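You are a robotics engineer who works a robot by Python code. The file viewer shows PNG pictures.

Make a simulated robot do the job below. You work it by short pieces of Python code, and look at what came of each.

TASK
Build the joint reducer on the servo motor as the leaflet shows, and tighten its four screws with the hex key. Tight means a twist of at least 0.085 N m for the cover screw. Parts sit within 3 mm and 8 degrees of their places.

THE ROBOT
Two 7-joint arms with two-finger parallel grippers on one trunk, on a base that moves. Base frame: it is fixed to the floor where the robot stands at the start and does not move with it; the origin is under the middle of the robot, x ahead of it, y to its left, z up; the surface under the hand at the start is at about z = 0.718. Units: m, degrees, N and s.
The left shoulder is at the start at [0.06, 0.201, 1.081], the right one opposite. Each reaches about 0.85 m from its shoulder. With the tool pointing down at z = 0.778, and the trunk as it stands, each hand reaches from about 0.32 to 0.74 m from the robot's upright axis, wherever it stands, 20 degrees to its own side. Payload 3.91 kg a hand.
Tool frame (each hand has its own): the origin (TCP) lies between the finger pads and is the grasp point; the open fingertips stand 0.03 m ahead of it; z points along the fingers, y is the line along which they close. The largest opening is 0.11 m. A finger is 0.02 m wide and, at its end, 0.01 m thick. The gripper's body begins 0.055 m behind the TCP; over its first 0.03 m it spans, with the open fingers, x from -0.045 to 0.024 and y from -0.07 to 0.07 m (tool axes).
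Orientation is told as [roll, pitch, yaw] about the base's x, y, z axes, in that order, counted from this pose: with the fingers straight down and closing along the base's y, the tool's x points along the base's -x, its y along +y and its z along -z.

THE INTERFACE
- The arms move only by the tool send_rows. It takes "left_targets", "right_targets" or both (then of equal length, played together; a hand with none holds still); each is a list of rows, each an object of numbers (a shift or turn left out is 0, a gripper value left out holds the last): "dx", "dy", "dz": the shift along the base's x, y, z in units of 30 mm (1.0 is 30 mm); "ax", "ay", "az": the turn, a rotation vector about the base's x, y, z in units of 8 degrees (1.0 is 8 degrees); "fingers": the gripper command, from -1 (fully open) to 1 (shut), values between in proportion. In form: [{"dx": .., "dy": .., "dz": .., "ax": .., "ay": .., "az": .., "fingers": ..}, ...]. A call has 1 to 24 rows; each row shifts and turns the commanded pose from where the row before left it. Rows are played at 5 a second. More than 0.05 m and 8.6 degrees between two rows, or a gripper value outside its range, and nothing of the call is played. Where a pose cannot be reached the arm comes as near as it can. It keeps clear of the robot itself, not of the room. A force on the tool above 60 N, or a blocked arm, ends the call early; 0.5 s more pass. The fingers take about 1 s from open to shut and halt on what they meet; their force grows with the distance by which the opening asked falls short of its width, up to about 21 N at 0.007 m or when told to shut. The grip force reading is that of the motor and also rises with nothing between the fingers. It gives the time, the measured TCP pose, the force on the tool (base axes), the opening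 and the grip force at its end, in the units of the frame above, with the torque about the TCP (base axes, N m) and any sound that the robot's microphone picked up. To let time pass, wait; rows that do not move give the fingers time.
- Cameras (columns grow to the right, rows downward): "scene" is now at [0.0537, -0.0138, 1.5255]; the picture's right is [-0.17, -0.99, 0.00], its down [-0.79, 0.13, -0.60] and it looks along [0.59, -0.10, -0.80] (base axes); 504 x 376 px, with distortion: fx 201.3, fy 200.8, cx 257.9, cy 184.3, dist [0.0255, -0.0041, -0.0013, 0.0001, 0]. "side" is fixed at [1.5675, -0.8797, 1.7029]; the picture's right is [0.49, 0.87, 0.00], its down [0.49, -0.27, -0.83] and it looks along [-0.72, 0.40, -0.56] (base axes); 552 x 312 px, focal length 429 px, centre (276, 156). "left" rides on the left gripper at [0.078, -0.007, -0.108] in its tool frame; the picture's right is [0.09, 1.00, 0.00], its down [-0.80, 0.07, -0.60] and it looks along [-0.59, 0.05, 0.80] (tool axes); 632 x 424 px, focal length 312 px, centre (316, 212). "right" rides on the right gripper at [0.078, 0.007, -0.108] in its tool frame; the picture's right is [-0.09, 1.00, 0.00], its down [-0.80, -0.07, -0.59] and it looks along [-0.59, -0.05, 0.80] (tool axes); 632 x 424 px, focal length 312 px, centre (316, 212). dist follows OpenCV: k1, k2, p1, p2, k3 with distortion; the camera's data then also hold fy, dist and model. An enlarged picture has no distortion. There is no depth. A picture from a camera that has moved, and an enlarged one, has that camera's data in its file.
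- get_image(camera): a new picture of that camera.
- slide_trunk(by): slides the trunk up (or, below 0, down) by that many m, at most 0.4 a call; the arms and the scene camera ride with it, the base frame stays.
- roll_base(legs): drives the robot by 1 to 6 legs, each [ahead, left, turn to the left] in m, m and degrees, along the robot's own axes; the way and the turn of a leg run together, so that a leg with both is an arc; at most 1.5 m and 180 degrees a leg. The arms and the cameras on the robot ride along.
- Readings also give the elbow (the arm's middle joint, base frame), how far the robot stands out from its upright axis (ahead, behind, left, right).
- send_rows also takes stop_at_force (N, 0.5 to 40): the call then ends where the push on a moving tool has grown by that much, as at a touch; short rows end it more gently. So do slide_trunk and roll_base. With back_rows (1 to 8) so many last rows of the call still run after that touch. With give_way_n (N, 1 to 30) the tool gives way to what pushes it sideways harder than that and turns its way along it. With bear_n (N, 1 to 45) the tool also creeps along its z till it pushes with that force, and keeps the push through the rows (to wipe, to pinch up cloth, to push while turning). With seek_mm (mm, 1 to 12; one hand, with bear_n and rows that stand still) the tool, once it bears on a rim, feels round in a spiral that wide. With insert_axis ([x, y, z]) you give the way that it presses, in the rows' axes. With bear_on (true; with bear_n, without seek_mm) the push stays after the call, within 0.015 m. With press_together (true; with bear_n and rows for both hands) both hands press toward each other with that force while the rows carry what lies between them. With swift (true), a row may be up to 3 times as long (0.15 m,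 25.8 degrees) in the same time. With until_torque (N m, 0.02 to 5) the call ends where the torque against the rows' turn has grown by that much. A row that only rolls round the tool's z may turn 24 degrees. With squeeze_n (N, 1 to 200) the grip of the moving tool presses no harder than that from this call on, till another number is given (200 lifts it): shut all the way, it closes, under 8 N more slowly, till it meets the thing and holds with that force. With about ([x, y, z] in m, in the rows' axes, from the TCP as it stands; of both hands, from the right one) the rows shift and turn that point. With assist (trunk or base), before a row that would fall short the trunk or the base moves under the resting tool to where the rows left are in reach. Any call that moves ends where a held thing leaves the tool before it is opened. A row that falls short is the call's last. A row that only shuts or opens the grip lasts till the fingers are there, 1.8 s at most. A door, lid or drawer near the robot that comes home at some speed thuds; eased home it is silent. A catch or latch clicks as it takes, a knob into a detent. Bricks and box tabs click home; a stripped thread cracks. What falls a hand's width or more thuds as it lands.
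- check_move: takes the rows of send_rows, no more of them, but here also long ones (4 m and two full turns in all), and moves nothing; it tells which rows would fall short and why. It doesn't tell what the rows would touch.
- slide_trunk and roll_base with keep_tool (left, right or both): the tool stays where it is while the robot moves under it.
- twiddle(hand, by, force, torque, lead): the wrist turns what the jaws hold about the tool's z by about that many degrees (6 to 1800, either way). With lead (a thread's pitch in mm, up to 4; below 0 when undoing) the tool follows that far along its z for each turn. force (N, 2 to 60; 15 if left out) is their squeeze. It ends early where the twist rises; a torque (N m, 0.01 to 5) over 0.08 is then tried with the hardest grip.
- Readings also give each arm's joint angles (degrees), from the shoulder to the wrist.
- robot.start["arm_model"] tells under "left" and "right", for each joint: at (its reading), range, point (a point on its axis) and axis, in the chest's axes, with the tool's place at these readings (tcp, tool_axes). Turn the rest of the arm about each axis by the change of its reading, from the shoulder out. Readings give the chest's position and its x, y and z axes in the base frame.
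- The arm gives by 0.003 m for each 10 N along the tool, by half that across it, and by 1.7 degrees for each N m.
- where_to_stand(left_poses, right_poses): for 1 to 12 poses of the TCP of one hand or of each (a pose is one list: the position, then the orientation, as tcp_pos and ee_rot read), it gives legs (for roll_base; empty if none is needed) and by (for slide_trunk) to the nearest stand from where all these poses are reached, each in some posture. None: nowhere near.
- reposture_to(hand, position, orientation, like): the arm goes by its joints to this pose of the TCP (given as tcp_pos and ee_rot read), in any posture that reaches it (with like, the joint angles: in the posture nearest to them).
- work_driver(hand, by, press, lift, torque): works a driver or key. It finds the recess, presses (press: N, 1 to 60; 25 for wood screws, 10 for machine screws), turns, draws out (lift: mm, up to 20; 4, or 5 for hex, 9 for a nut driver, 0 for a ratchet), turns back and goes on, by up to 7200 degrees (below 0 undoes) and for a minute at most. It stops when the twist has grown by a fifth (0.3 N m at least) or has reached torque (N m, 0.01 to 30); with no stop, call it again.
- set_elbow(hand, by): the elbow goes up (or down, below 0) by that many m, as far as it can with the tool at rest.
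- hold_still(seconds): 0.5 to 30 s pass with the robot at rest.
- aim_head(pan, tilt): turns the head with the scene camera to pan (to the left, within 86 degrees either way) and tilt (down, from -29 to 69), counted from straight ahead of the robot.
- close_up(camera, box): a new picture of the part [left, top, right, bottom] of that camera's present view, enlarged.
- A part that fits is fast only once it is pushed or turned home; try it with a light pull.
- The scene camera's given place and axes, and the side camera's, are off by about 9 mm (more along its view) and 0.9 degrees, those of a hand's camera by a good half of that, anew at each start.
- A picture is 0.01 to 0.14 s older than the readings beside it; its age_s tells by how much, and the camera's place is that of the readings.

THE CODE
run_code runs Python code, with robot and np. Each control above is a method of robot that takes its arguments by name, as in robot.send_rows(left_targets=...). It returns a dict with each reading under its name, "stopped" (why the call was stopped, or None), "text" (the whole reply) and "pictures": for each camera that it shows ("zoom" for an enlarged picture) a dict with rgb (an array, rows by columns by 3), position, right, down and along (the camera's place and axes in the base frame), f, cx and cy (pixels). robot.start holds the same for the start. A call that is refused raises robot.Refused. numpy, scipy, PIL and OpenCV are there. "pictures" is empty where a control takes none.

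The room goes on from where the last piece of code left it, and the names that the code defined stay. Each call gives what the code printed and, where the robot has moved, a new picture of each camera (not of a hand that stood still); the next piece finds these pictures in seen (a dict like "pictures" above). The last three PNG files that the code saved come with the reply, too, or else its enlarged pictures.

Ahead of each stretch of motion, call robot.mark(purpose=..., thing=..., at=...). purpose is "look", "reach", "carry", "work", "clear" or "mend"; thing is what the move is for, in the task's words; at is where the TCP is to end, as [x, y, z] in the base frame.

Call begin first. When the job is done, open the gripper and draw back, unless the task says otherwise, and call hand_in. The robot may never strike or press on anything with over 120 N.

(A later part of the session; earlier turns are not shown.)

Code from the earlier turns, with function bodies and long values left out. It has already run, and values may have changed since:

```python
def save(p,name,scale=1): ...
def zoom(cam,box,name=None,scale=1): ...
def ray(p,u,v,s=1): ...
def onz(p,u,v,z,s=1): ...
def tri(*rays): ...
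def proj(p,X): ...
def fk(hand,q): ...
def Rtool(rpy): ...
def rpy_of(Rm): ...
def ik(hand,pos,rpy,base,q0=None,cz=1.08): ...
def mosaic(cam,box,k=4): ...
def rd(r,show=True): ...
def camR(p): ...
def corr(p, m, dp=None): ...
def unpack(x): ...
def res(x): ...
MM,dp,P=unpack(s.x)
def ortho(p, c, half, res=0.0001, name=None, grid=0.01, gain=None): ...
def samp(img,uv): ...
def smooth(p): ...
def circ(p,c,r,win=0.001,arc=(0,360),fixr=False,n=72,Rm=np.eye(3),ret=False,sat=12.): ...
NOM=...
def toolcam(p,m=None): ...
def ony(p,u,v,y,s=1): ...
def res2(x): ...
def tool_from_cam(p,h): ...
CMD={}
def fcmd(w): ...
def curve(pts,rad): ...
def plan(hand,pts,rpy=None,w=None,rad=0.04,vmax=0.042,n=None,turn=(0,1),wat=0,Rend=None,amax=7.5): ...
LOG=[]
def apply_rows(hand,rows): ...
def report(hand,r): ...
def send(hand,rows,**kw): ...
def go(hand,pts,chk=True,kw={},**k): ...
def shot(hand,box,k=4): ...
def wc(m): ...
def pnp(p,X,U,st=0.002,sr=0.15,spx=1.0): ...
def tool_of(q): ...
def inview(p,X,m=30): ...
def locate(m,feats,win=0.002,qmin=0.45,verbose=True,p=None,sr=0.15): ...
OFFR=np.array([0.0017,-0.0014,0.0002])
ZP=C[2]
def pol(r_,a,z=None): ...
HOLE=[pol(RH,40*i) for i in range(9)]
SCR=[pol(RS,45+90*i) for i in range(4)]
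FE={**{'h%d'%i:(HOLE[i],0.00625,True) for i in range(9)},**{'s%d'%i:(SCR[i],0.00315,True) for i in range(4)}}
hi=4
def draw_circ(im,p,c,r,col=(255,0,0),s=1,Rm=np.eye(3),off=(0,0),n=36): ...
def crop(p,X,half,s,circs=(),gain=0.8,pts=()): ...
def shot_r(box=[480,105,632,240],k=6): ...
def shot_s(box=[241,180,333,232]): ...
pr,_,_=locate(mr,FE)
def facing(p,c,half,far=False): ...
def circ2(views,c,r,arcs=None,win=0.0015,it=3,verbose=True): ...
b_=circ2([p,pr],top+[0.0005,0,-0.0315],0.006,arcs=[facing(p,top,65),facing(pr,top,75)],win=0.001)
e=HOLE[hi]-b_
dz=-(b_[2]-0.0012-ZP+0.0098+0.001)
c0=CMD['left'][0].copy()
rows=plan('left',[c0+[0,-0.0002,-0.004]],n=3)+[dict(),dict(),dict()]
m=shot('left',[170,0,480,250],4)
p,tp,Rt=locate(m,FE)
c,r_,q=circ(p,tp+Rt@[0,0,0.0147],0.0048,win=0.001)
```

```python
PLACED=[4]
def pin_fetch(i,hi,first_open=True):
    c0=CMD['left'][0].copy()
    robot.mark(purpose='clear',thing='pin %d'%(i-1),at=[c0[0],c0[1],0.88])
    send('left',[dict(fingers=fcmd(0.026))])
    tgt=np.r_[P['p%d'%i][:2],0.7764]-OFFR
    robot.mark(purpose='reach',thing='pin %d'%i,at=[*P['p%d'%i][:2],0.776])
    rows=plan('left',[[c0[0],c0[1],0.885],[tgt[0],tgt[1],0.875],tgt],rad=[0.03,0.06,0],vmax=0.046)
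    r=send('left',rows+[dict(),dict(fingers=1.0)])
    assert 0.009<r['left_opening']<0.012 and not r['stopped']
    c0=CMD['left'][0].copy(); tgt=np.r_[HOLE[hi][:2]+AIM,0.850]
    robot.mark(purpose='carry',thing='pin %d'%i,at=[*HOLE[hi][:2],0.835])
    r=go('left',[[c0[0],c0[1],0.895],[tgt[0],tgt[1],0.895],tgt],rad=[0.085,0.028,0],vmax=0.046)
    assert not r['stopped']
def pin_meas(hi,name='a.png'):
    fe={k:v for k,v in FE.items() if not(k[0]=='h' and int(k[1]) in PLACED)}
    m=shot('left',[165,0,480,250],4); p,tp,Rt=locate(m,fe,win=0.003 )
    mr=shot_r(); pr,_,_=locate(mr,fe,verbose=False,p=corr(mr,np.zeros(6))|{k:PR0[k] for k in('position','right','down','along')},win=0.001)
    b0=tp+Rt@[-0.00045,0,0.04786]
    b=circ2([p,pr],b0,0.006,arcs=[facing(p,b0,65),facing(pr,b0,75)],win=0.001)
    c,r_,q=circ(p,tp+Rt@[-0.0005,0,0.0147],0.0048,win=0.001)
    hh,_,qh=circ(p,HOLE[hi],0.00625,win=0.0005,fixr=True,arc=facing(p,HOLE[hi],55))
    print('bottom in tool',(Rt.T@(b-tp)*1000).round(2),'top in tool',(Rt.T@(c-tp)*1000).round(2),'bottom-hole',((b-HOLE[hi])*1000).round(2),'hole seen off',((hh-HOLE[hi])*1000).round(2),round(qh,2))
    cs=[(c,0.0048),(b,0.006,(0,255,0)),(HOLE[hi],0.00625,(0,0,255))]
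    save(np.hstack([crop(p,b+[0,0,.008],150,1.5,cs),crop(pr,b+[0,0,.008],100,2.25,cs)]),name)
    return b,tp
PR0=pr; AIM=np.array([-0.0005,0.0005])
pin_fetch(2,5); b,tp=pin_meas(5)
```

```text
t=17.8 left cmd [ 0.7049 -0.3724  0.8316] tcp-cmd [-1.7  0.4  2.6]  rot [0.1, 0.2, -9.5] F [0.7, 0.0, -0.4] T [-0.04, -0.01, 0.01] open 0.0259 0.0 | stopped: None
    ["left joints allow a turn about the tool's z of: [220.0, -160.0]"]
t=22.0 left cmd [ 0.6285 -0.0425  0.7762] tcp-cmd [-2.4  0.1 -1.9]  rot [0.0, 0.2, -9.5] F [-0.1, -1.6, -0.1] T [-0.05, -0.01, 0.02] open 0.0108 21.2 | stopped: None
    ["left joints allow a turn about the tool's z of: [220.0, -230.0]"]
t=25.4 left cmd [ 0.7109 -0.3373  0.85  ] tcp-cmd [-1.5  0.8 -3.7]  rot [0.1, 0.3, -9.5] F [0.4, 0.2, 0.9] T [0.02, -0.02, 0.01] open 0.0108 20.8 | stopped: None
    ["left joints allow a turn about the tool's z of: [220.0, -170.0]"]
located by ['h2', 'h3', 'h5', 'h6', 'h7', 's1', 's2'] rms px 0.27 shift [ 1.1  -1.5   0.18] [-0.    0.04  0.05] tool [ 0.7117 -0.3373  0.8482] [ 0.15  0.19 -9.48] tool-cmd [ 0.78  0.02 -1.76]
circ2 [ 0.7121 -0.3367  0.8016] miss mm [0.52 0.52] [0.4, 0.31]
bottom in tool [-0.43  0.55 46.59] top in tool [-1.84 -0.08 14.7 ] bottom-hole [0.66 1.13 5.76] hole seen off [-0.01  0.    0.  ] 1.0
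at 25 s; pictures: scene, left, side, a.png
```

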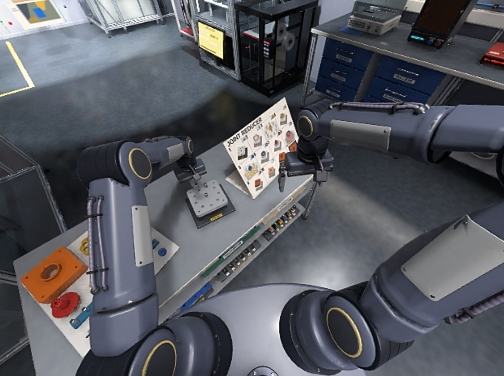

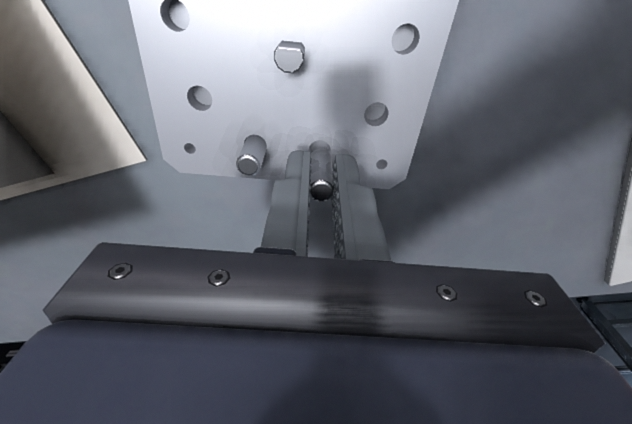

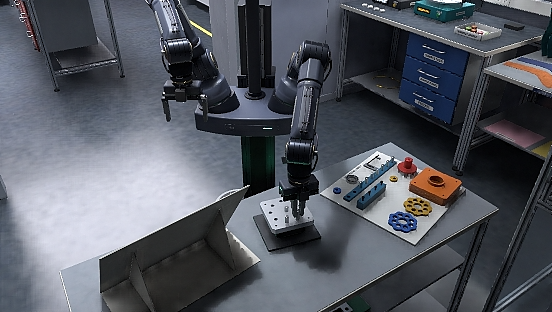

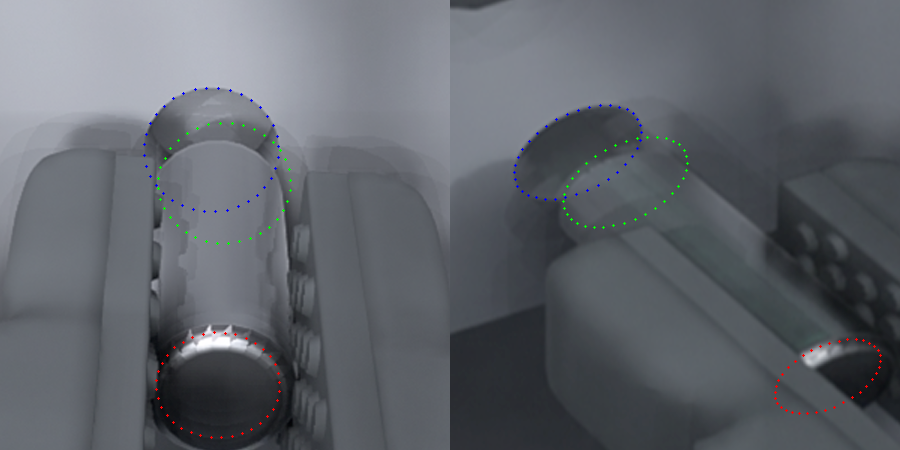

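```python
def escore(p,c,r,arc,n=30,sat=5.,Rm=np.eye(3)):
    # c: (...,3) centres
    img=smooth(p); th=np.radians(np.linspace(*arc,n)); e=np.stack([np.cos(th),np.sin(th),0*th],1)@Rm.T
    d=np.linalg.norm(np.reshape(c,(-1,3))[0]-p['position'])/p['f']*1.3; c=np.asarray(c)[...,None,:]
    return np.log1p(np.linalg.norm(samp(img,proj(p,c+e*(r+d)))-samp(img,proj(p,c+e*(r-d))),axis=-1)/sat).mean(-1)
LAST={}
def pin_meas(hi,name='a.png'):
    fe={k:v for k,v in FE.items() if not(k[0]=='h' and int(k[1]) in PLACED)}
    m=shot('left',[165,0,480,250],4); p,tp,Rt=locate(m,fe,win=0.003 )
    mr=shot_r(); pr,_,_=locate(mr,fe,verbose=False,p=corr(mr,np.zeros(6))|{k:PR0[k] for k in('position','right','down','along')},win=0.001)
    G=np.stack(np.meshgrid(np.arange(-2.5,2.5,0.1),np.arange(-0.3,0.31,0.15),np.arange(43,51,0.15),indexing='ij'),-1).reshape(-1,3)/1000
    B=tp+G@Rt.T; T=B-Rt[:,2]*0.0331
    sc=escore(p,B,0.006,facing(p,B[0],60))+1.5*escore(pr,B,0.006,facing(pr,B[0],80))+0.7*escore(p,T,0.0048,(0,350))+0.5*escore(pr,T,0.0048,(60,220))
    b0=B[sc.argmax()]; print('grid',G[sc.argmax()]*1000)
    b=circ2([p,pr],b0,0.006,arcs=[facing(p,b0,65),facing(pr,b0,75)],win=0.0003,it=2)
    if np.linalg.norm(b-b0)>0.0006: print('refine off, keep grid'); b=b0
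    c,r_,q=circ(p,b-Rt[:,2]*0.0331,0.0048,win=0.0007)
    hh,_,qh=circ(p,HOLE[hi],0.00625,win=0.0005,fixr=True,arc=facing(p,HOLE[hi],55))
    print('bottom in tool',(Rt.T@(b-tp)*1000).round(2),'top in tool',(Rt.T@(c-tp)*1000).round(2),'bottom-hole',((b-HOLE[hi])*1000).round(2),'hole seen off',((hh-HOLE[hi])*1000).round(2),round(qh,2))
    cs=[(c,0.0048),(b,0.006,(0,255,0)),(HOLE[hi],0.00625,(0,0,255))]
    save(np.hstack([crop(p,b+[0,0,.008],150,1.5,cs),crop(pr,b+[0,0,.008],100,2.25,cs)]),name)
    LAST.update(p=p,pr=pr,tp=tp,Rt=Rt,b=b)
    return b,tp
b,tp=pin_meas(5)
```

```text
located by ['h2', 'h3', 'h5', 'h6', 'h7', 's1', 's2'] rms px 0.27 shift [ 1.12 -1.5   0.18] [-0.01  0.05  0.05] tool [ 0.7117 -0.3373  0.8482] [ 0.15  0.2  -9.48] tool-cmd [ 0.78  0.02 -1.77]
grid [-2.1   0.   46.45]
circ2 [ 0.7136 -0.3375  0.8017] miss mm [0.02 0.02] [0.93, 0.75]
bottom in tool [-2.08 -0.03 46.53] top in tool [-1.93  0.15 13.43] bottom-hole [2.19 0.29 5.81] hole seen off [-0.01  0.    0.  ] 1.0
at 25 s; pictures: a.png
```

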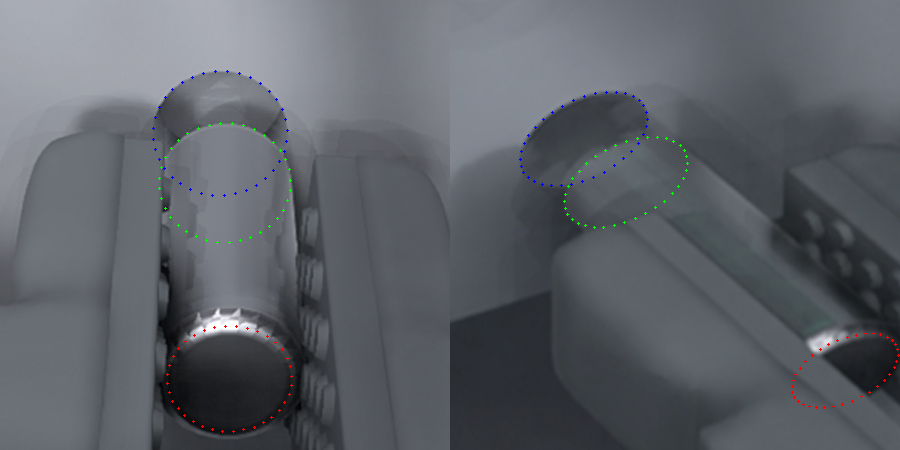

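```python
def rows_from(ds):
    return [dict(dx=float(d[0]/0.03),dy=float(d[1]/0.03),dz=float(d[2]/0.03)) for d in ds]
def pin_insert(hi,b,bias=(-0.0002,0.0),over=0.0022):
    e=(HOLE[hi]-b)[:2]+bias; h=b[2]-0.0011-ZP; tot=h+0.010+over
    z1=max(h-0.0015,0.0)
    ds=[np.r_[e*0.65,-z1*0.35],np.r_[e*0.35,-z1*0.65],[0,0,-0.0015],[0,0,-0.0018],[0,0,-0.0022]]
    rem=tot-z1-0.0055; ds+=[[0,0,-rem*k] for k in(0.4,0.35,0.25)]
    r=send('left',rows_from(ds)+[dict(),dict()],stop_at_force=20)
    fe={k:v for k,v in FE.items() if not(k[0]=='h' and int(k[1]) in PLACED+[hi])}
    m=shot('left',[165,0,480,250],4); p,tp,Rt=locate(m,fe,win=0.003)
    zt=(LAST['Rt'].T@(b-LAST['tp']))[2]-0.0331
    c,r_,q=circ(p,np.r_[HOLE[hi][:2],tp[2]-zt],0.0048,win=0.001); print('top-hole',((c-HOLE[hi])*1000).round(2),round(q,2))
    return r,(c-HOLE[hi])
r,d=pin_insert(5,b)
```

```text
t=27.6 left cmd [ 0.7085 -0.3376  0.8331] tcp-cmd [-2.1  1.7 -0.6]  rot [0.0, 0.3, -9.5] F [-1.3, -1.1, 2.1] T [-0.07, 0.08, 0.0] open 0.0108 20.8 | stopped: None
    ["left joints allow a turn about the tool's z of: [220.0, -170.0]"]
located by ['h3', 'h6', 'h7', 's1', 's2'] rms px 0.18 shift [ 1.19 -1.12 -0.33] [ 0.01  0.01 -0.03] tool [ 0.71   -0.3372  0.833 ] [-0.03  0.3  -9.5 ] tool-cmd [ 1.5   0.36 -0.04]
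top-hole [ 0.69  0.35 23.74] 0.72
at 28 s; pictures: scene, left, side, 189_zoom.png, 190_zoom.png, 191_zoom.png
```

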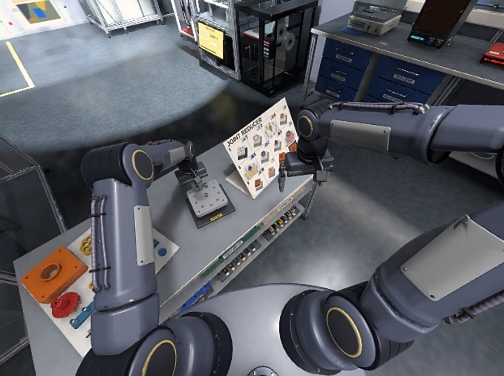

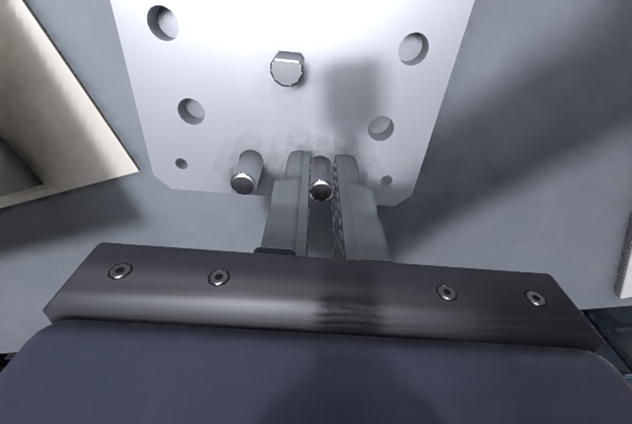

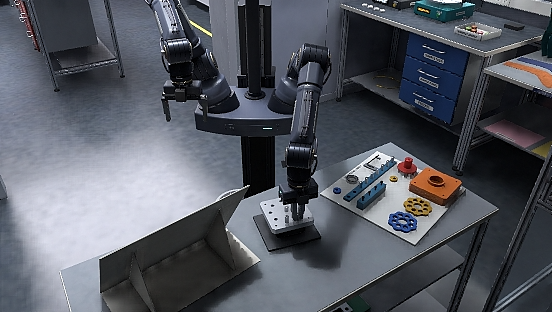

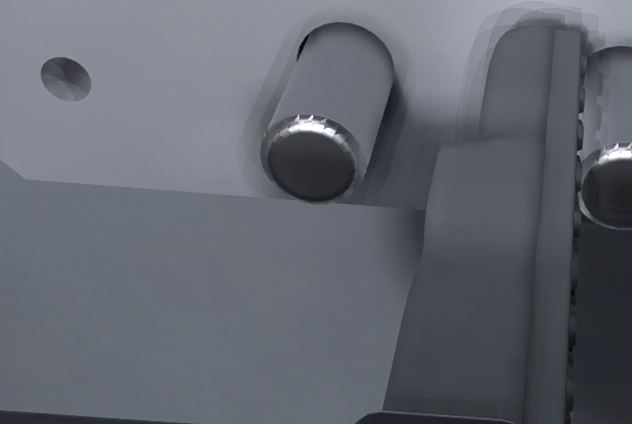

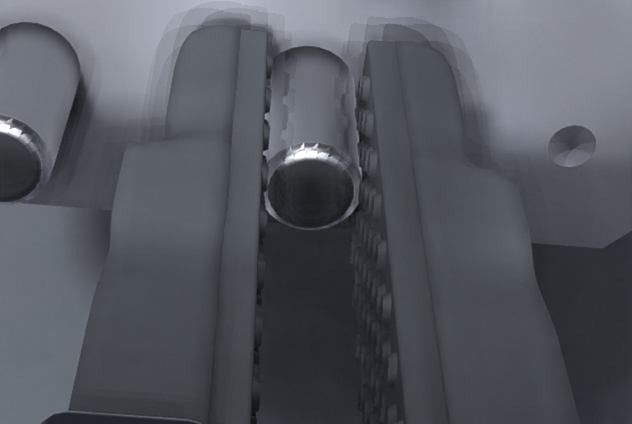

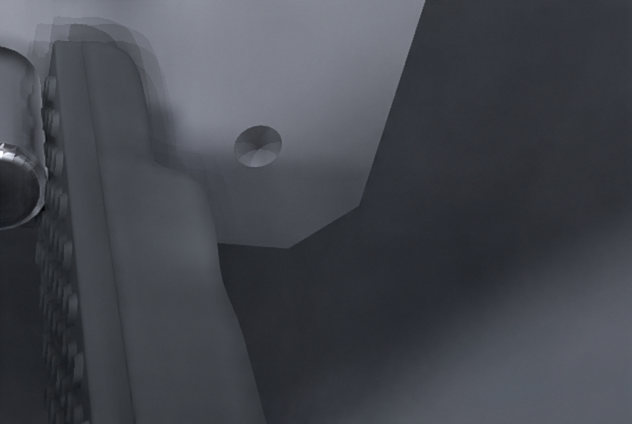

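```python
PLACED.append(5)
OFFR=np.array([0.0002,-0.0008,-0.0008]); AIM=np.array([-0.0012,0.0002])
def do_pin(i,hi,name='a.png'):
    pin_fetch(i,hi); b,tp=pin_meas(hi,name)
    e=(b-HOLE[hi]); assert np.linalg.norm(e[:2])<0.004 and 0.003<e[2]<0.011
    r,d=pin_insert(hi,b,bias=(-0.0004,-0.0001),over=0.003)
    assert not r['stopped'] and d[2]<0.0247
    PLACED.append(hi)
do_pin(3,3)
```

```text
t=28.4 left cmd [ 0.7085 -0.3376  0.8331] tcp-cmd [-1.1  2.2  0. ]  rot [0.1, 0.3, -9.5] F [-1.1, 0.1, -0.6] T [-0.02, 0.01, 0.01] open 0.0256 0.1 | stopped: None
    ["left joints allow a turn about the tool's z of: [220.0, -170.0]"]
t=32.7 left cmd [ 0.6181 -0.007   0.7772] tcp-cmd [ 0.5 -0.4 -2.2]  rot [-0.4, 0.1, -9.5] F [-0.7, -2.9, 1.2] T [-0.08, -0.01, -0.01] open 0.0105 20.8 | stopped: None
    ["left joints allow a turn about the tool's z of: [210.0, -240.0]"]
t=36.6 left cmd [ 0.6774 -0.3961  0.85  ] tcp-cmd [-2.  -0.1 -3.5]  rot [0.1, 0.2, -9.6] F [0.6, 0.5, 0.4] T [-0.01, 0.0, 0.01] open 0.0105 20.8 | stopped: None
    ["left joints allow a turn about the tool's z of: [230.0, -160.0]"]
located by ['h1', 'h2', 'h3'] rms px 0.21 shift [ 2.46 -1.03  1.48] [-0.02 -0.02  0.01] tool [ 0.6792 -0.396   0.8492] [ 0.14  0.05 -9.49] tool-cmd [ 1.83  0.13 -0.77]
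grid [ 1.4  -0.15 45.7 ]
circ2 [ 0.6779 -0.3958  0.8033] miss mm [0.02 0.02] [0.89, 0.81]
bottom in tool [ 1.32 -0.08 45.92] top in tool [ 1.69  0.11 12.82] bottom-hole [-0.7   0.58  7.43] hole seen off [-0.09 -0.02  0.  ] 1.0
t=38.8 left cmd [ 0.6777 -0.3968  0.8307] tcp-cmd [-0.5  1.6  1.3]  rot [0.3, -0.1, -9.5] F [1.9, 1.8, 3.8] T [0.04, -0.04, -0.02] open 0.0105 20.8 | stopped: None
    ["left joints allow a turn about the tool's z of: [230.0, -160.0]"]
located by ['h1', 'h2'] rms px 0.13 shift [ 2.03 -1.07 -0.88] [-0.02 -0.02  0.02] tool [ 0.6792 -0.397   0.8332] [ 0.23 -0.24 -9.53] tool-cmd [ 1.57 -0.21  2.51]
top-hole [-0.57 -0.32 24.47] 0.67
at 39 s; pictures: scene, left, side, a.png
```

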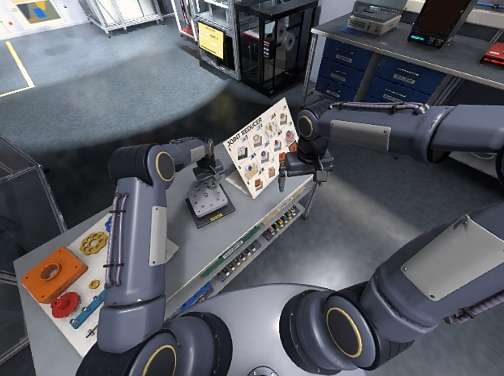

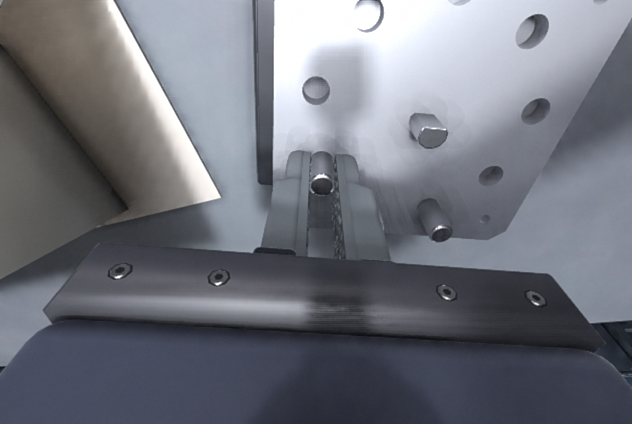

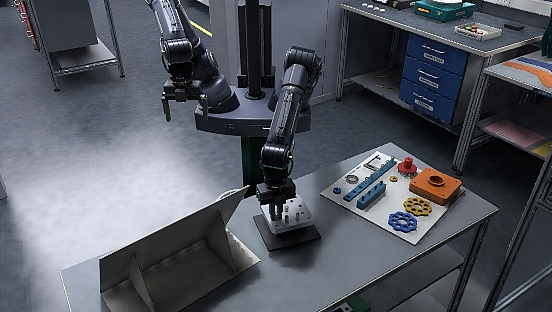

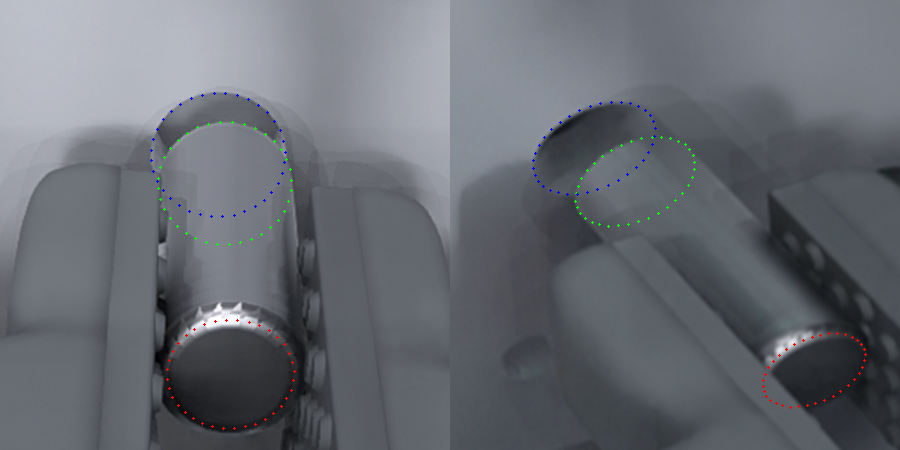

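```python
def plate_box(hand='left'):
    p_,R_=CMD[hand]; t,Rm=NOM[hand]; cam=dict(position=p_+R_@t,right=(R_@Rm)[:,0],down=(R_@Rm)[:,1],along=(R_@Rm)[:,2],f=311.9,cx=316,cy=212)
    u=proj(cam,np.array(SCR)); return [float(max(0,min(u[:,0].min()-25,250))),float(max(0,min(u[:,1].min()-25,100))),float(min(632,max(u[:,0].max()+25,400))),250.]
import inspect
def pin_meas(hi,name='a.png'):
    fe={k:v for k,v in FE.items() if not(k[0]=='h' and int(k[1]) in PLACED)}
    m=shot('left',plate_box(),4); p,tp,Rt=locate(m,fe,win=0.0035,qmin=0.5)
    mr=shot_r(); pr,_,_=locate(mr,fe,verbose=False,p=corr(mr,np.zeros(6))|{k:PR0[k] for k in('position','right','down','along')},win=0.0006,qmin=0.6)
    G=np.stack(np.meshgrid(np.arange(-3.5,3.5,0.1),np.arange(-0.3,0.31,0.15),np.arange(43,51,0.15),indexing='ij'),-1).reshape(-1,3)/1000
    B=tp+G@Rt.T; T=B-Rt[:,2]*0.0331
    sc=escore(p,B,0.006,facing(p,B[0],60))+1.5*escore(pr,B,0.006,facing(pr,B[0],80))+0.7*escore(p,T,0.0048,(0,350))+0.5*escore(pr,T,0.0048,(60,220))
    b0=B[sc.argmax()]; print('grid',G[sc.argmax()]*1000,'right cam moved',((pr['position']-PR0['position'])*1000).round(2))
    b=circ2([p,pr],b0,0.006,arcs=[facing(p,b0,65),facing(pr,b0,75)],win=0.0003,it=2)
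    if np.linalg.norm(b-b0)>0.0006: print('refine off, keep grid'); b=b0
    c,r_,q=circ(p,b-Rt[:,2]*0.0331,0.0048,win=0.0007)
    hh,_,qh=circ(p,HOLE[hi],0.00625,win=0.0005,fixr=True,arc=facing(p,HOLE[hi],55))
    print('bottom in tool',(Rt.T@(b-tp)*1000).round(2),'top in tool',(Rt.T@(c-tp)*1000).round(2),'bottom-hole',((b-HOLE[hi])*1000).round(2),'hole seen off',((hh-HOLE[hi])*1000).round(2),round(qh,2))
    cs=[(c,0.0048),(b,0.006,(0,255,0)),(HOLE[hi],0.00625,(0,0,255))]
    save(np.hstack([crop(p,b+[0,0,.008],150,1.5,cs),crop(pr,b+[0,0,.008],100,2.25,cs)]),name)
    LAST.update(p=p,pr=pr,tp=tp,Rt=Rt,b=b,good=np.linalg.norm((c-b)[:2])<0.0007 and np.linalg.norm(hh-HOLE[hi])<0.0003)
    return b,tp
def pin_insert(hi,b,bias=(-0.0002,0.0),over=0.003):
    e=(HOLE[hi]-b)[:2]+bias; h=b[2]-0.0011-ZP; tot=h+0.010+over
    z1=max(h-0.0015,0.0)
    ds=[np.r_[e*0.65,-z1*0.35],np.r_[e*0.35,-z1*0.65],[0,0,-0.0015],[0,0,-0.0018],[0,0,-0.0022]]
    rem=tot-z1-0.0055; ds+=[[0,0,-rem*k] for k in(0.4,0.35,0.25)]
    r=send('left',rows_from(ds)+[dict(),dict()],stop_at_force=20)
    fe={k:v for k,v in FE.items() if not(k[0]=='h' and int(k[1]) in PLACED+[hi])}
    m=shot('left',plate_box(),4); p,tp,Rt=locate(m,fe,win=0.0035,qmin=0.5)
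    zt=(LAST['Rt'].T@(b-LAST['tp']))[2]-0.0331
    c,r_,q=circ(p,np.r_[HOLE[hi][:2],tp[2]-zt],0.0048,win=0.001); print('top-hole',((c-HOLE[hi])*1000).round(2),round(q,2))
    return r,(c-HOLE[hi])
def do_pin(i,hi,name='a.png'):
    pin_fetch(i,hi); b,tp=pin_meas(hi,name)
    e=(b-HOLE[hi]); assert np.linalg.norm(e[:2])<0.0045 and 0.003<e[2]<0.011 and LAST['good']
    r,d=pin_insert(hi,b)
    assert not r['stopped'] and d[2]<0.0248
    PLACED.append(hi)
OFFR=np.array([0.0008,0.0002,-0.0015]); AIM=np.array([-0.0013,0.0])
do_pin(4,6,'a.png'); do_pin(5,2,'b.png')
```

```text
t=40.0 left cmd [ 0.6777 -0.3968  0.8307] tcp-cmd [-0.8  1.2  1.6]  rot [0.4, 0.0, -9.5] F [-0.3, 0.0, -0.1] T [0.01, 0.01, -0.02] open 0.0257 0.0 | stopped: None
    ["left joints allow a turn about the tool's z of: [230.0, -160.0]"]
t=44.9 left cmd [0.6058 0.0279 0.7779] tcp-cmd [-1.2  1.6 -1.8]  rot [-0.3, 0.3, -9.6] F [-0.1, -2.0, 0.0] T [-0.05, 0.04, 0.0] open 0.0107 20.9 | stopped: None
    ["left joints allow a turn about the tool's z of: [210.0, -250.0]"]
t=48.5 left cmd [ 0.6919 -0.3071  0.85  ] tcp-cmd [-0.4 -0.7 -1.4]  rot [-0.2, 0.3, -9.6] F [-0.2, 0.6, -0.7] T [0.03, 0.0, 0.0] open 0.0107 20.9 | stopped: None
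    ["left joints allow a turn about the tool's z of: [230.0, -180.0]"]
located by ['h2', 'h6', 'h7', 's1'] rms px 0.26 shift [ 1.18 -1.49  0.74] [0.01 0.03 0.  ] tool [ 0.6945 -0.3099  0.8493] [-0.05  0.32 -9.46] tool-cmd [ 2.6  -2.77 -0.69]
grid [-0.7  0.  47.2] right cam moved [0.1  0.07 0.12]
circ2 [ 0.6949 -0.31    0.8022] miss mm [0.04 0.04] [1.0, 0.83]
bottom in tool [-0.71  0.02 47.13] top in tool [-0.11  0.09 14.03] bottom-hole [ 1.74 -2.86  6.28] hole seen off [-0.04 -0.    0.  ] 1.0
t=50.7 left cmd [ 0.6899 -0.3043  0.8318] tcp-cmd [0.4 0.2 7.4]  rot [-0.2, 0.0, -9.4] F [0.8, 0.4, 17.1] T [0.07, 0.04, -0.01] open 0.0107 21.2 | stopped: None
    ["left joints allow a turn about the tool's z of: [230.0, -180.0]"]
located by ['h2', 'h7', 'h8', 's1'] rms px 0.31 shift [ 1.7  -1.36  1.7 ] [ 0.01  0.04 -0.01] tool [ 0.6926 -0.306   0.8398] [-0.12 -0.12 -9.42] tool-cmd [ 2.66 -1.72  8.04]
top-hole [ 1.02  0.06 29.94] 0.25
Traceback (most recent call last):
  File "code32", line 41, in <module>
    do_pin(4,6,'a.png'); do_pin(5,2,'b.png')
    ~~~~~~^^^^^^^^^^^^^
  File "code32", line 38, in do_pin
    assert not r['stopped'] and d[2]<0.0248
           ^^^^^^^^^^^^^^^^^^^^^^^^^^^^^^^^
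AssertionError
at 51 s; pictures: scene, left, side, a.png
```

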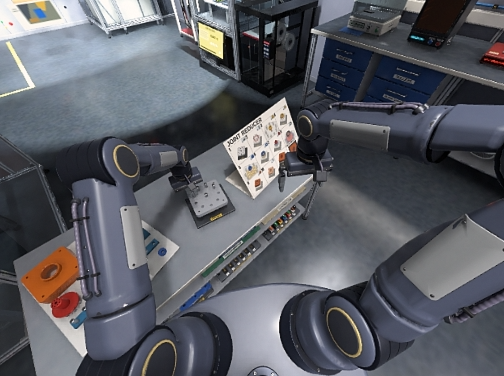

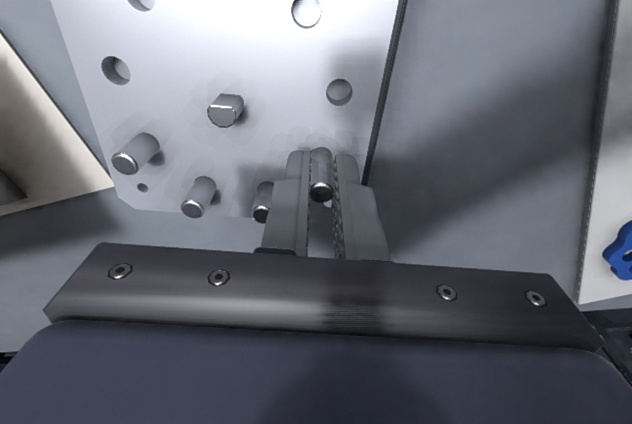

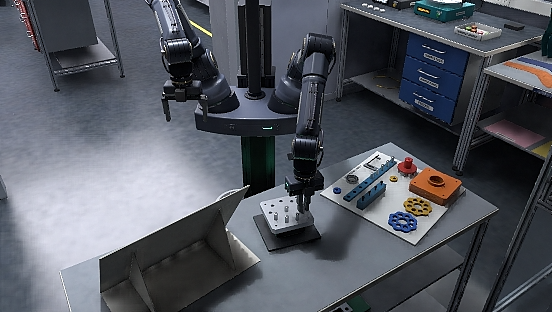

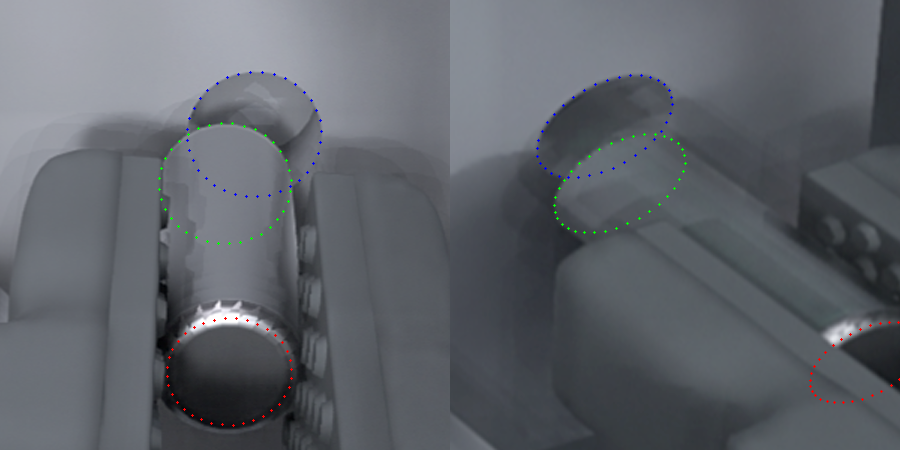

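```python
hi=6
def look2(box=None,feats=None,rbox=[480,105,632,250]):
    fe=feats or {k:v for k,v in FE.items() if not(k[0]=='h' and int(k[1]) in PLACED)}
    m=shot('left',box or plate_box(),4); p,tp,Rt=locate(m,fe,win=0.0035,qmin=0.5)
    mr=shot_r(rbox); pr=corr(mr,np.zeros(6))|{k:PR0[k] for k in('position','right','down','along')}
    return p,pr,tp,Rt
p,pr,tp,Rt=look2(); ps=shot_s()
top=np.r_[HOLE[hi][:2],ZP+0.032]
cs=[(top,0.0048),(HOLE[hi],0.00625,(0,0,255))]
save(np.hstack([crop(p,top-[0,0,.015],150,2,cs),crop(pr,top-[0,0,.015],120,2.5,cs),crop(ps,top-[0,0,.015],75,4,cs)]),'b.png')
```

```text
located by ['h2', 'h7', 'h8', 's1'] rms px 0.32 shift [ 1.7  -1.36  1.7 ] [ 0.01  0.04 -0.  ] tool [ 0.6926 -0.306   0.8398] [-0.12 -0.12 -9.42] tool-cmd [ 2.66 -1.72  8.04]
at 51 s; pictures: b.png
```

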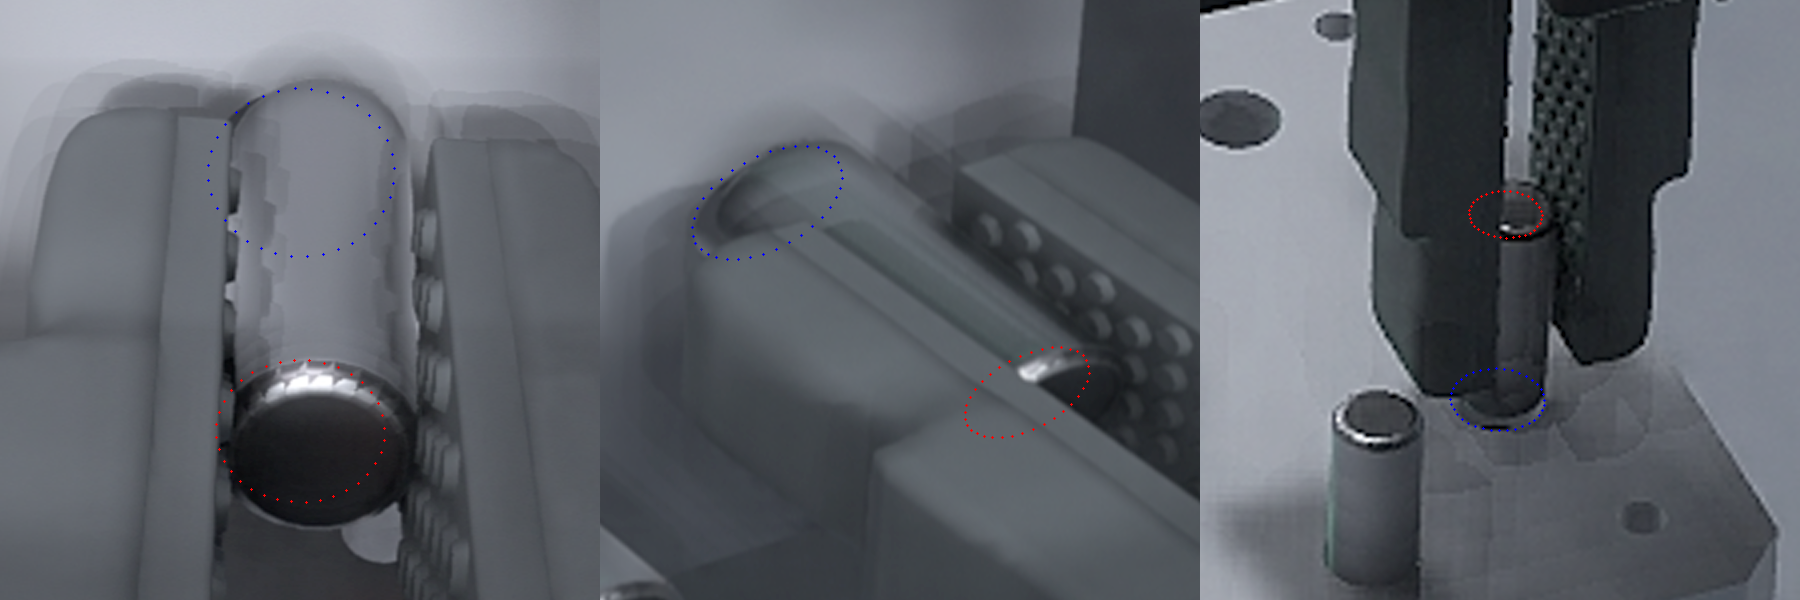

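```python
robot.mark(purpose='mend',thing='pin 4',at=[*HOLE[6][:2],0.842])
r=send('left',rows_from([[0,0,0.004],[0,0,0.004],[0.0005,-0.0006,0.002],[0.0003,-0.0004,0.0008]])+[dict()])
def pin_meas(hi,name='a.png',zr=(42,51)):
    fe={k:v for k,v in FE.items() if not(k[0]=='h' and int(k[1]) in PLACED+[hi])}
    m=shot('left',plate_box(),4); p,tp,Rt=locate(m,fe,win=0.0035,qmin=0.5)
    mr=shot_r(); pr=corr(mr,np.zeros(6))|{k:PR0[k] for k in('position','right','down','along')}
    G=np.stack(np.meshgrid(np.arange(-3.5,3.5,0.1),np.arange(-0.3,0.31,0.15),np.arange(*zr,0.15),indexing='ij'),-1).reshape(-1,3)/1000
    B=tp+G@Rt.T; ok=B[:,2]>ZP+0.0012; B=B[ok]; G=G[ok]; T=B-Rt[:,2]*0.0331
    sc=escore(p,B,0.006,facing(p,B[0],60))+1.5*escore(pr,B,0.006,facing(pr,B[0],80))+0.7*escore(p,T,0.0048,(0,350))+0.5*escore(pr,T,0.0048,(60,220))
    b0=B[sc.argmax()]; print('grid',G[sc.argmax()]*1000)
    b=circ2([p,pr],b0,0.006,arcs=[facing(p,b0,65),facing(pr,b0,75)],win=0.0003,it=2)
    if np.linalg.norm(b-b0)>0.0006: print('refine off, keep grid'); b=b0
    c,r_,q=circ(p,b-Rt[:,2]*0.0331,0.0048,win=0.0007)
    print('bottom in tool',(Rt.T@(b-tp)*1000).round(2),'top in tool',(Rt.T@(c-tp)*1000).round(2),'bottom-hole',((b-HOLE[hi])*1000).round(2))
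    cs=[(c,0.0048),(b,0.006,(0,255,0)),(HOLE[hi],0.00625,(0,0,255))]
    save(np.hstack([crop(p,b+[0,0,.008],150,1.8,cs),crop(pr,b+[0,0,.008],100,2.7,cs)]),name)
    LAST.update(p=p,pr=pr,tp=tp,Rt=Rt,b=b,good=np.linalg.norm((c-b)[:2])<0.0008,bt=Rt.T@(b-tp))
    return b,tp
b,tp=pin_meas(6,zr=(39,47))
```

```text
t=51.8 left cmd [ 0.6907 -0.3053  0.8426] tcp-cmd [-2.5  1.6 -1.9]  rot [-0.1, 0.4, -9.5] F [0.3, -0.1, 0.0] T [0.03, 0.05, 0.0] open 0.0107 20.8 | stopped: None
    ["left joints allow a turn about the tool's z of: [230.0, -180.0]"]
located by ['h2', 'h7', 'h8', 's1', 's2'] rms px 0.29 shift [ 1.16 -1.14 -0.99] [0.05 0.05 0.07] tool [ 0.6918 -0.304   0.8417] [-0.04  0.36 -9.45] tool-cmd [ 1.03  1.25 -0.89]
grid [ 1.5   0.15 42.6 ]
circ2 [ 0.6908 -0.3039  0.7983] miss mm [0.48 0.48] [0.81, 0.58]
refine off, keep grid
bottom in tool [ 1.5   0.15 42.6 ] top in tool [ 0.77 -0.21  9.5 ] bottom-hole [-3.13  3.52  3.24]
at 52 s; pictures: scene, side, a.png
```

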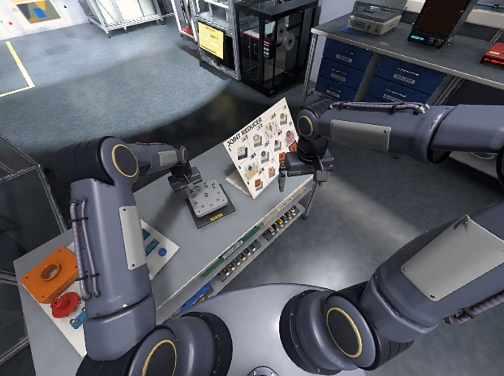

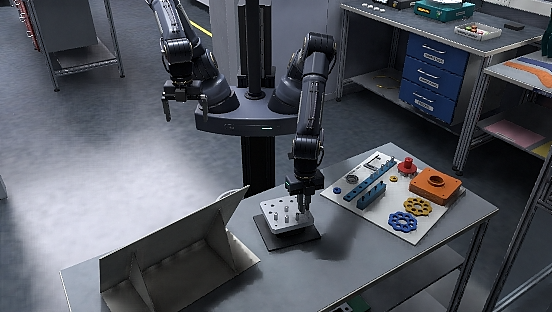

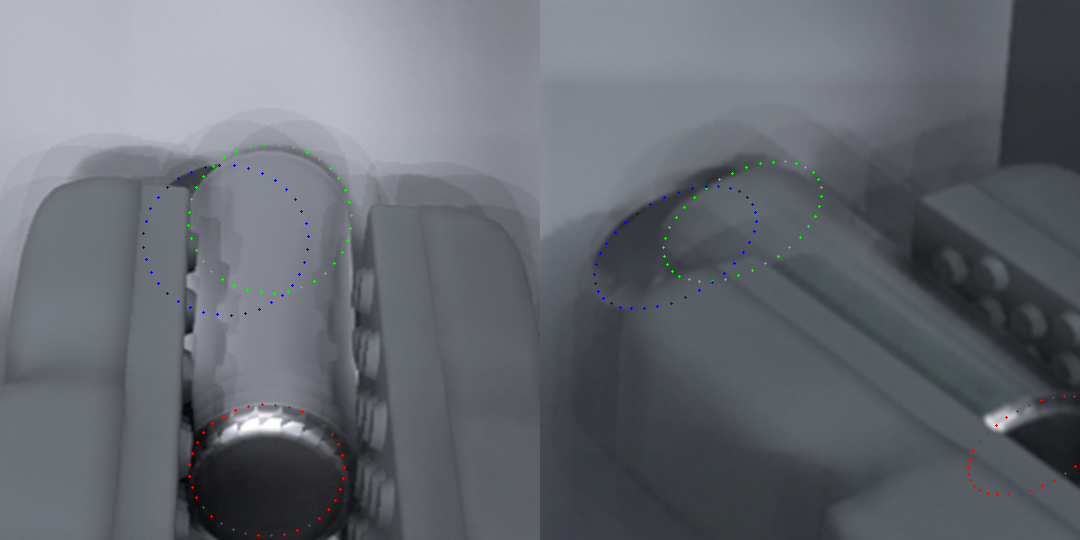

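```python
r=send('left',rows_from([[0.0009,-0.0010,-0.0005],[0.0006,-0.0006,-0.0005]])+[dict()])
b,tp=pin_meas(6,zr=(41.5,45))
for h_,c_,R_,rr in LOG[-8:]: print(rr['left_joint angles'],c_)
```

```text
t=52.5 left cmd [ 0.6922 -0.3069  0.8416] tcp-cmd [-2.3  1.4  0.2]  rot [-0.1, 0.4, -9.5] F [0.6, -0.2, 0.0] T [0.02, 0.03, 0.01] open 0.0107 20.7 | stopped: None
    ["left joints allow a turn about the tool's z of: [230.0, -180.0]"]
located by ['h2', 'h7', 'h8', 's1'] rms px 0.31 shift [ 2.23 -1.75  0.18] [0.02 0.04 0.02] tool [ 0.6928 -0.3068  0.8414] [-0.02  0.3  -9.45] tool-cmd [ 0.63  0.07 -0.24]
grid [ 1.1  0.3 43.3]
circ2 [ 0.6917 -0.3065  0.798 ] miss mm [0.19 0.19] [0.81, 0.38]
bottom in tool [ 0.92  0.16 43.37] top in tool [ 0.17 -0.26 10.27] bottom-hole [-1.42  0.67  2.12]
[-13.5, 68.0, -11.1, 59.4, -11.5, 56.8, 36.5] [ 0.6774 -0.3961  0.85  ]
[-13.2, 69.7, -11.2, 58.9, -11.6, 55.4, 36.6] [ 0.6777 -0.3968  0.8307]
[-13.2, 69.8, -11.3, 58.8, -11.6, 55.6, 36.7] [ 0.6777 -0.3968  0.8307]
[30.3, 41.8, -15.2, 108.7, -15.9, 18.2, -5.2] [0.6058 0.0279 0.7779]
[-7.2, 59.6, -12.3, 71.7, -12.1, 50.4, 29.5] [ 0.6919 -0.3071  0.85  ]
[-6.8, 60.1, -12.4, 72.7, -12.3, 48.4, 29.5] [ 0.6899 -0.3043  0.8318]
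[-6.8, 59.6, -12.4, 72.9, -12.2, 49.0, 29.4] [ 0.6907 -0.3053  0.8426]
[-6.9, 60.0, -12.4, 72.4, -12.1, 49.2, 29.5] [ 0.6922 -0.3069  0.8416]
at 53 s; pictures: scene, side, a.png
```

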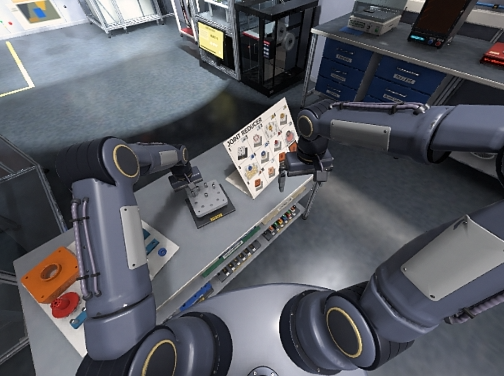

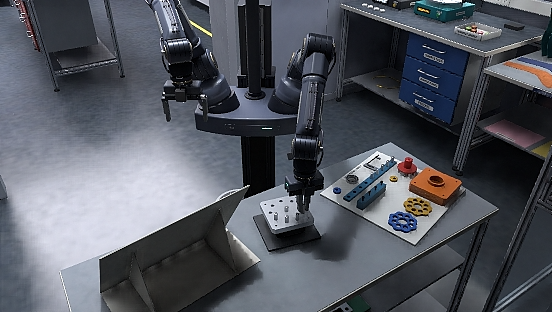

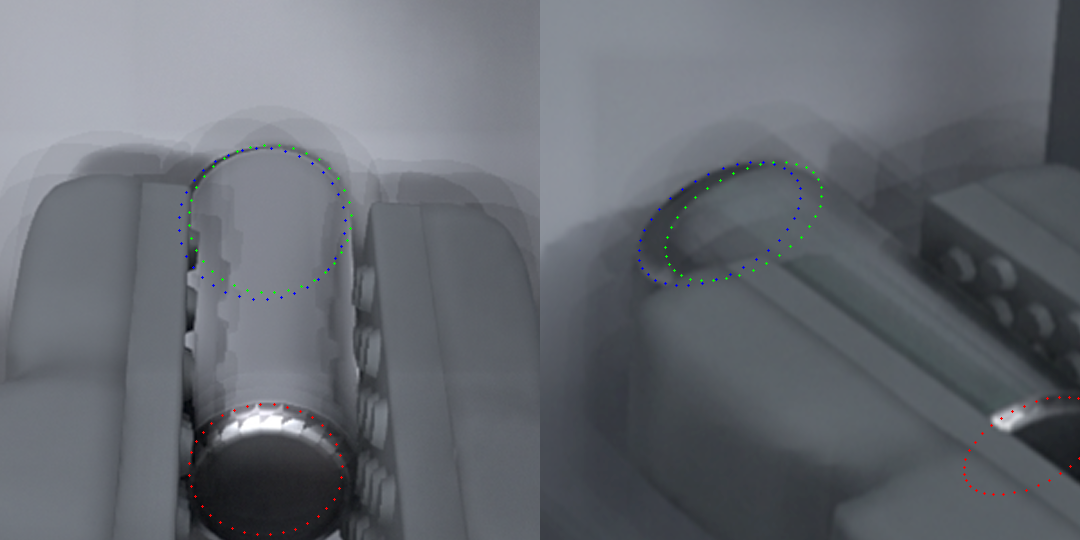

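```python
robot.mark(purpose='work',thing='pin 4',at=[*HOLE[6][:2],0.830])
r=send('left',rows_from([[0.0006,-0.0003,-0.0005],[0,0,-0.001],[0,0,-0.0012],[0,0,-0.0018],[0,0,-0.003],[0,0,-0.003],[0,0,-0.002],[0,0,-0.001]])+[dict(),dict()],stop_at_force=10)
def pin_check(hi):
    fe={k:v for k,v in FE.items() if not(k[0]=='h' and int(k[1]) in PLACED+[hi])}
    m=shot('left',plate_box(),4); p,tp,Rt=locate(m,fe,win=0.0035,qmin=0.5)
    zt=LAST['bt'][2]-0.0331
    c,r_,q=circ(p,np.r_[HOLE[hi][:2],tp[2]-zt],0.0048,win=0.001); print('top-hole',((c-HOLE[hi])*1000).round(2),round(q,2))
    LAST.update(p=p,tp=tp,Rt=Rt)
    return c-HOLE[hi],q
d,q=pin_check(6); save(crop(LAST['p'],HOLE[6],150,2),'a.png')
```

```text
t=54.7 left cmd [ 0.6928 -0.3072  0.8281] tcp-cmd [-1.4  0.8  0.6]  rot [0.0, 0.3, -9.5] F [-1.2, 0.2, 7.0] T [0.01, 0.01, 0.01] open 0.0107 21.2 | stopped: None
    ["left joints allow a turn about the tool's z of: [230.0, -180.0]"]
located by ['h2', 'h7', 'h8', 's1', 's2'] rms px 0.42 shift [ 1.85 -0.82 -0.49] [0.02 0.08 0.03] tool [ 0.6938 -0.3075  0.8304] [ 0.04  0.22 -9.43] tool-cmd [ 1.02 -0.39  2.31]
top-hole [ 1.21  0.3  24.27] 0.4
at 55 s; pictures: scene, left, side, a.png
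```

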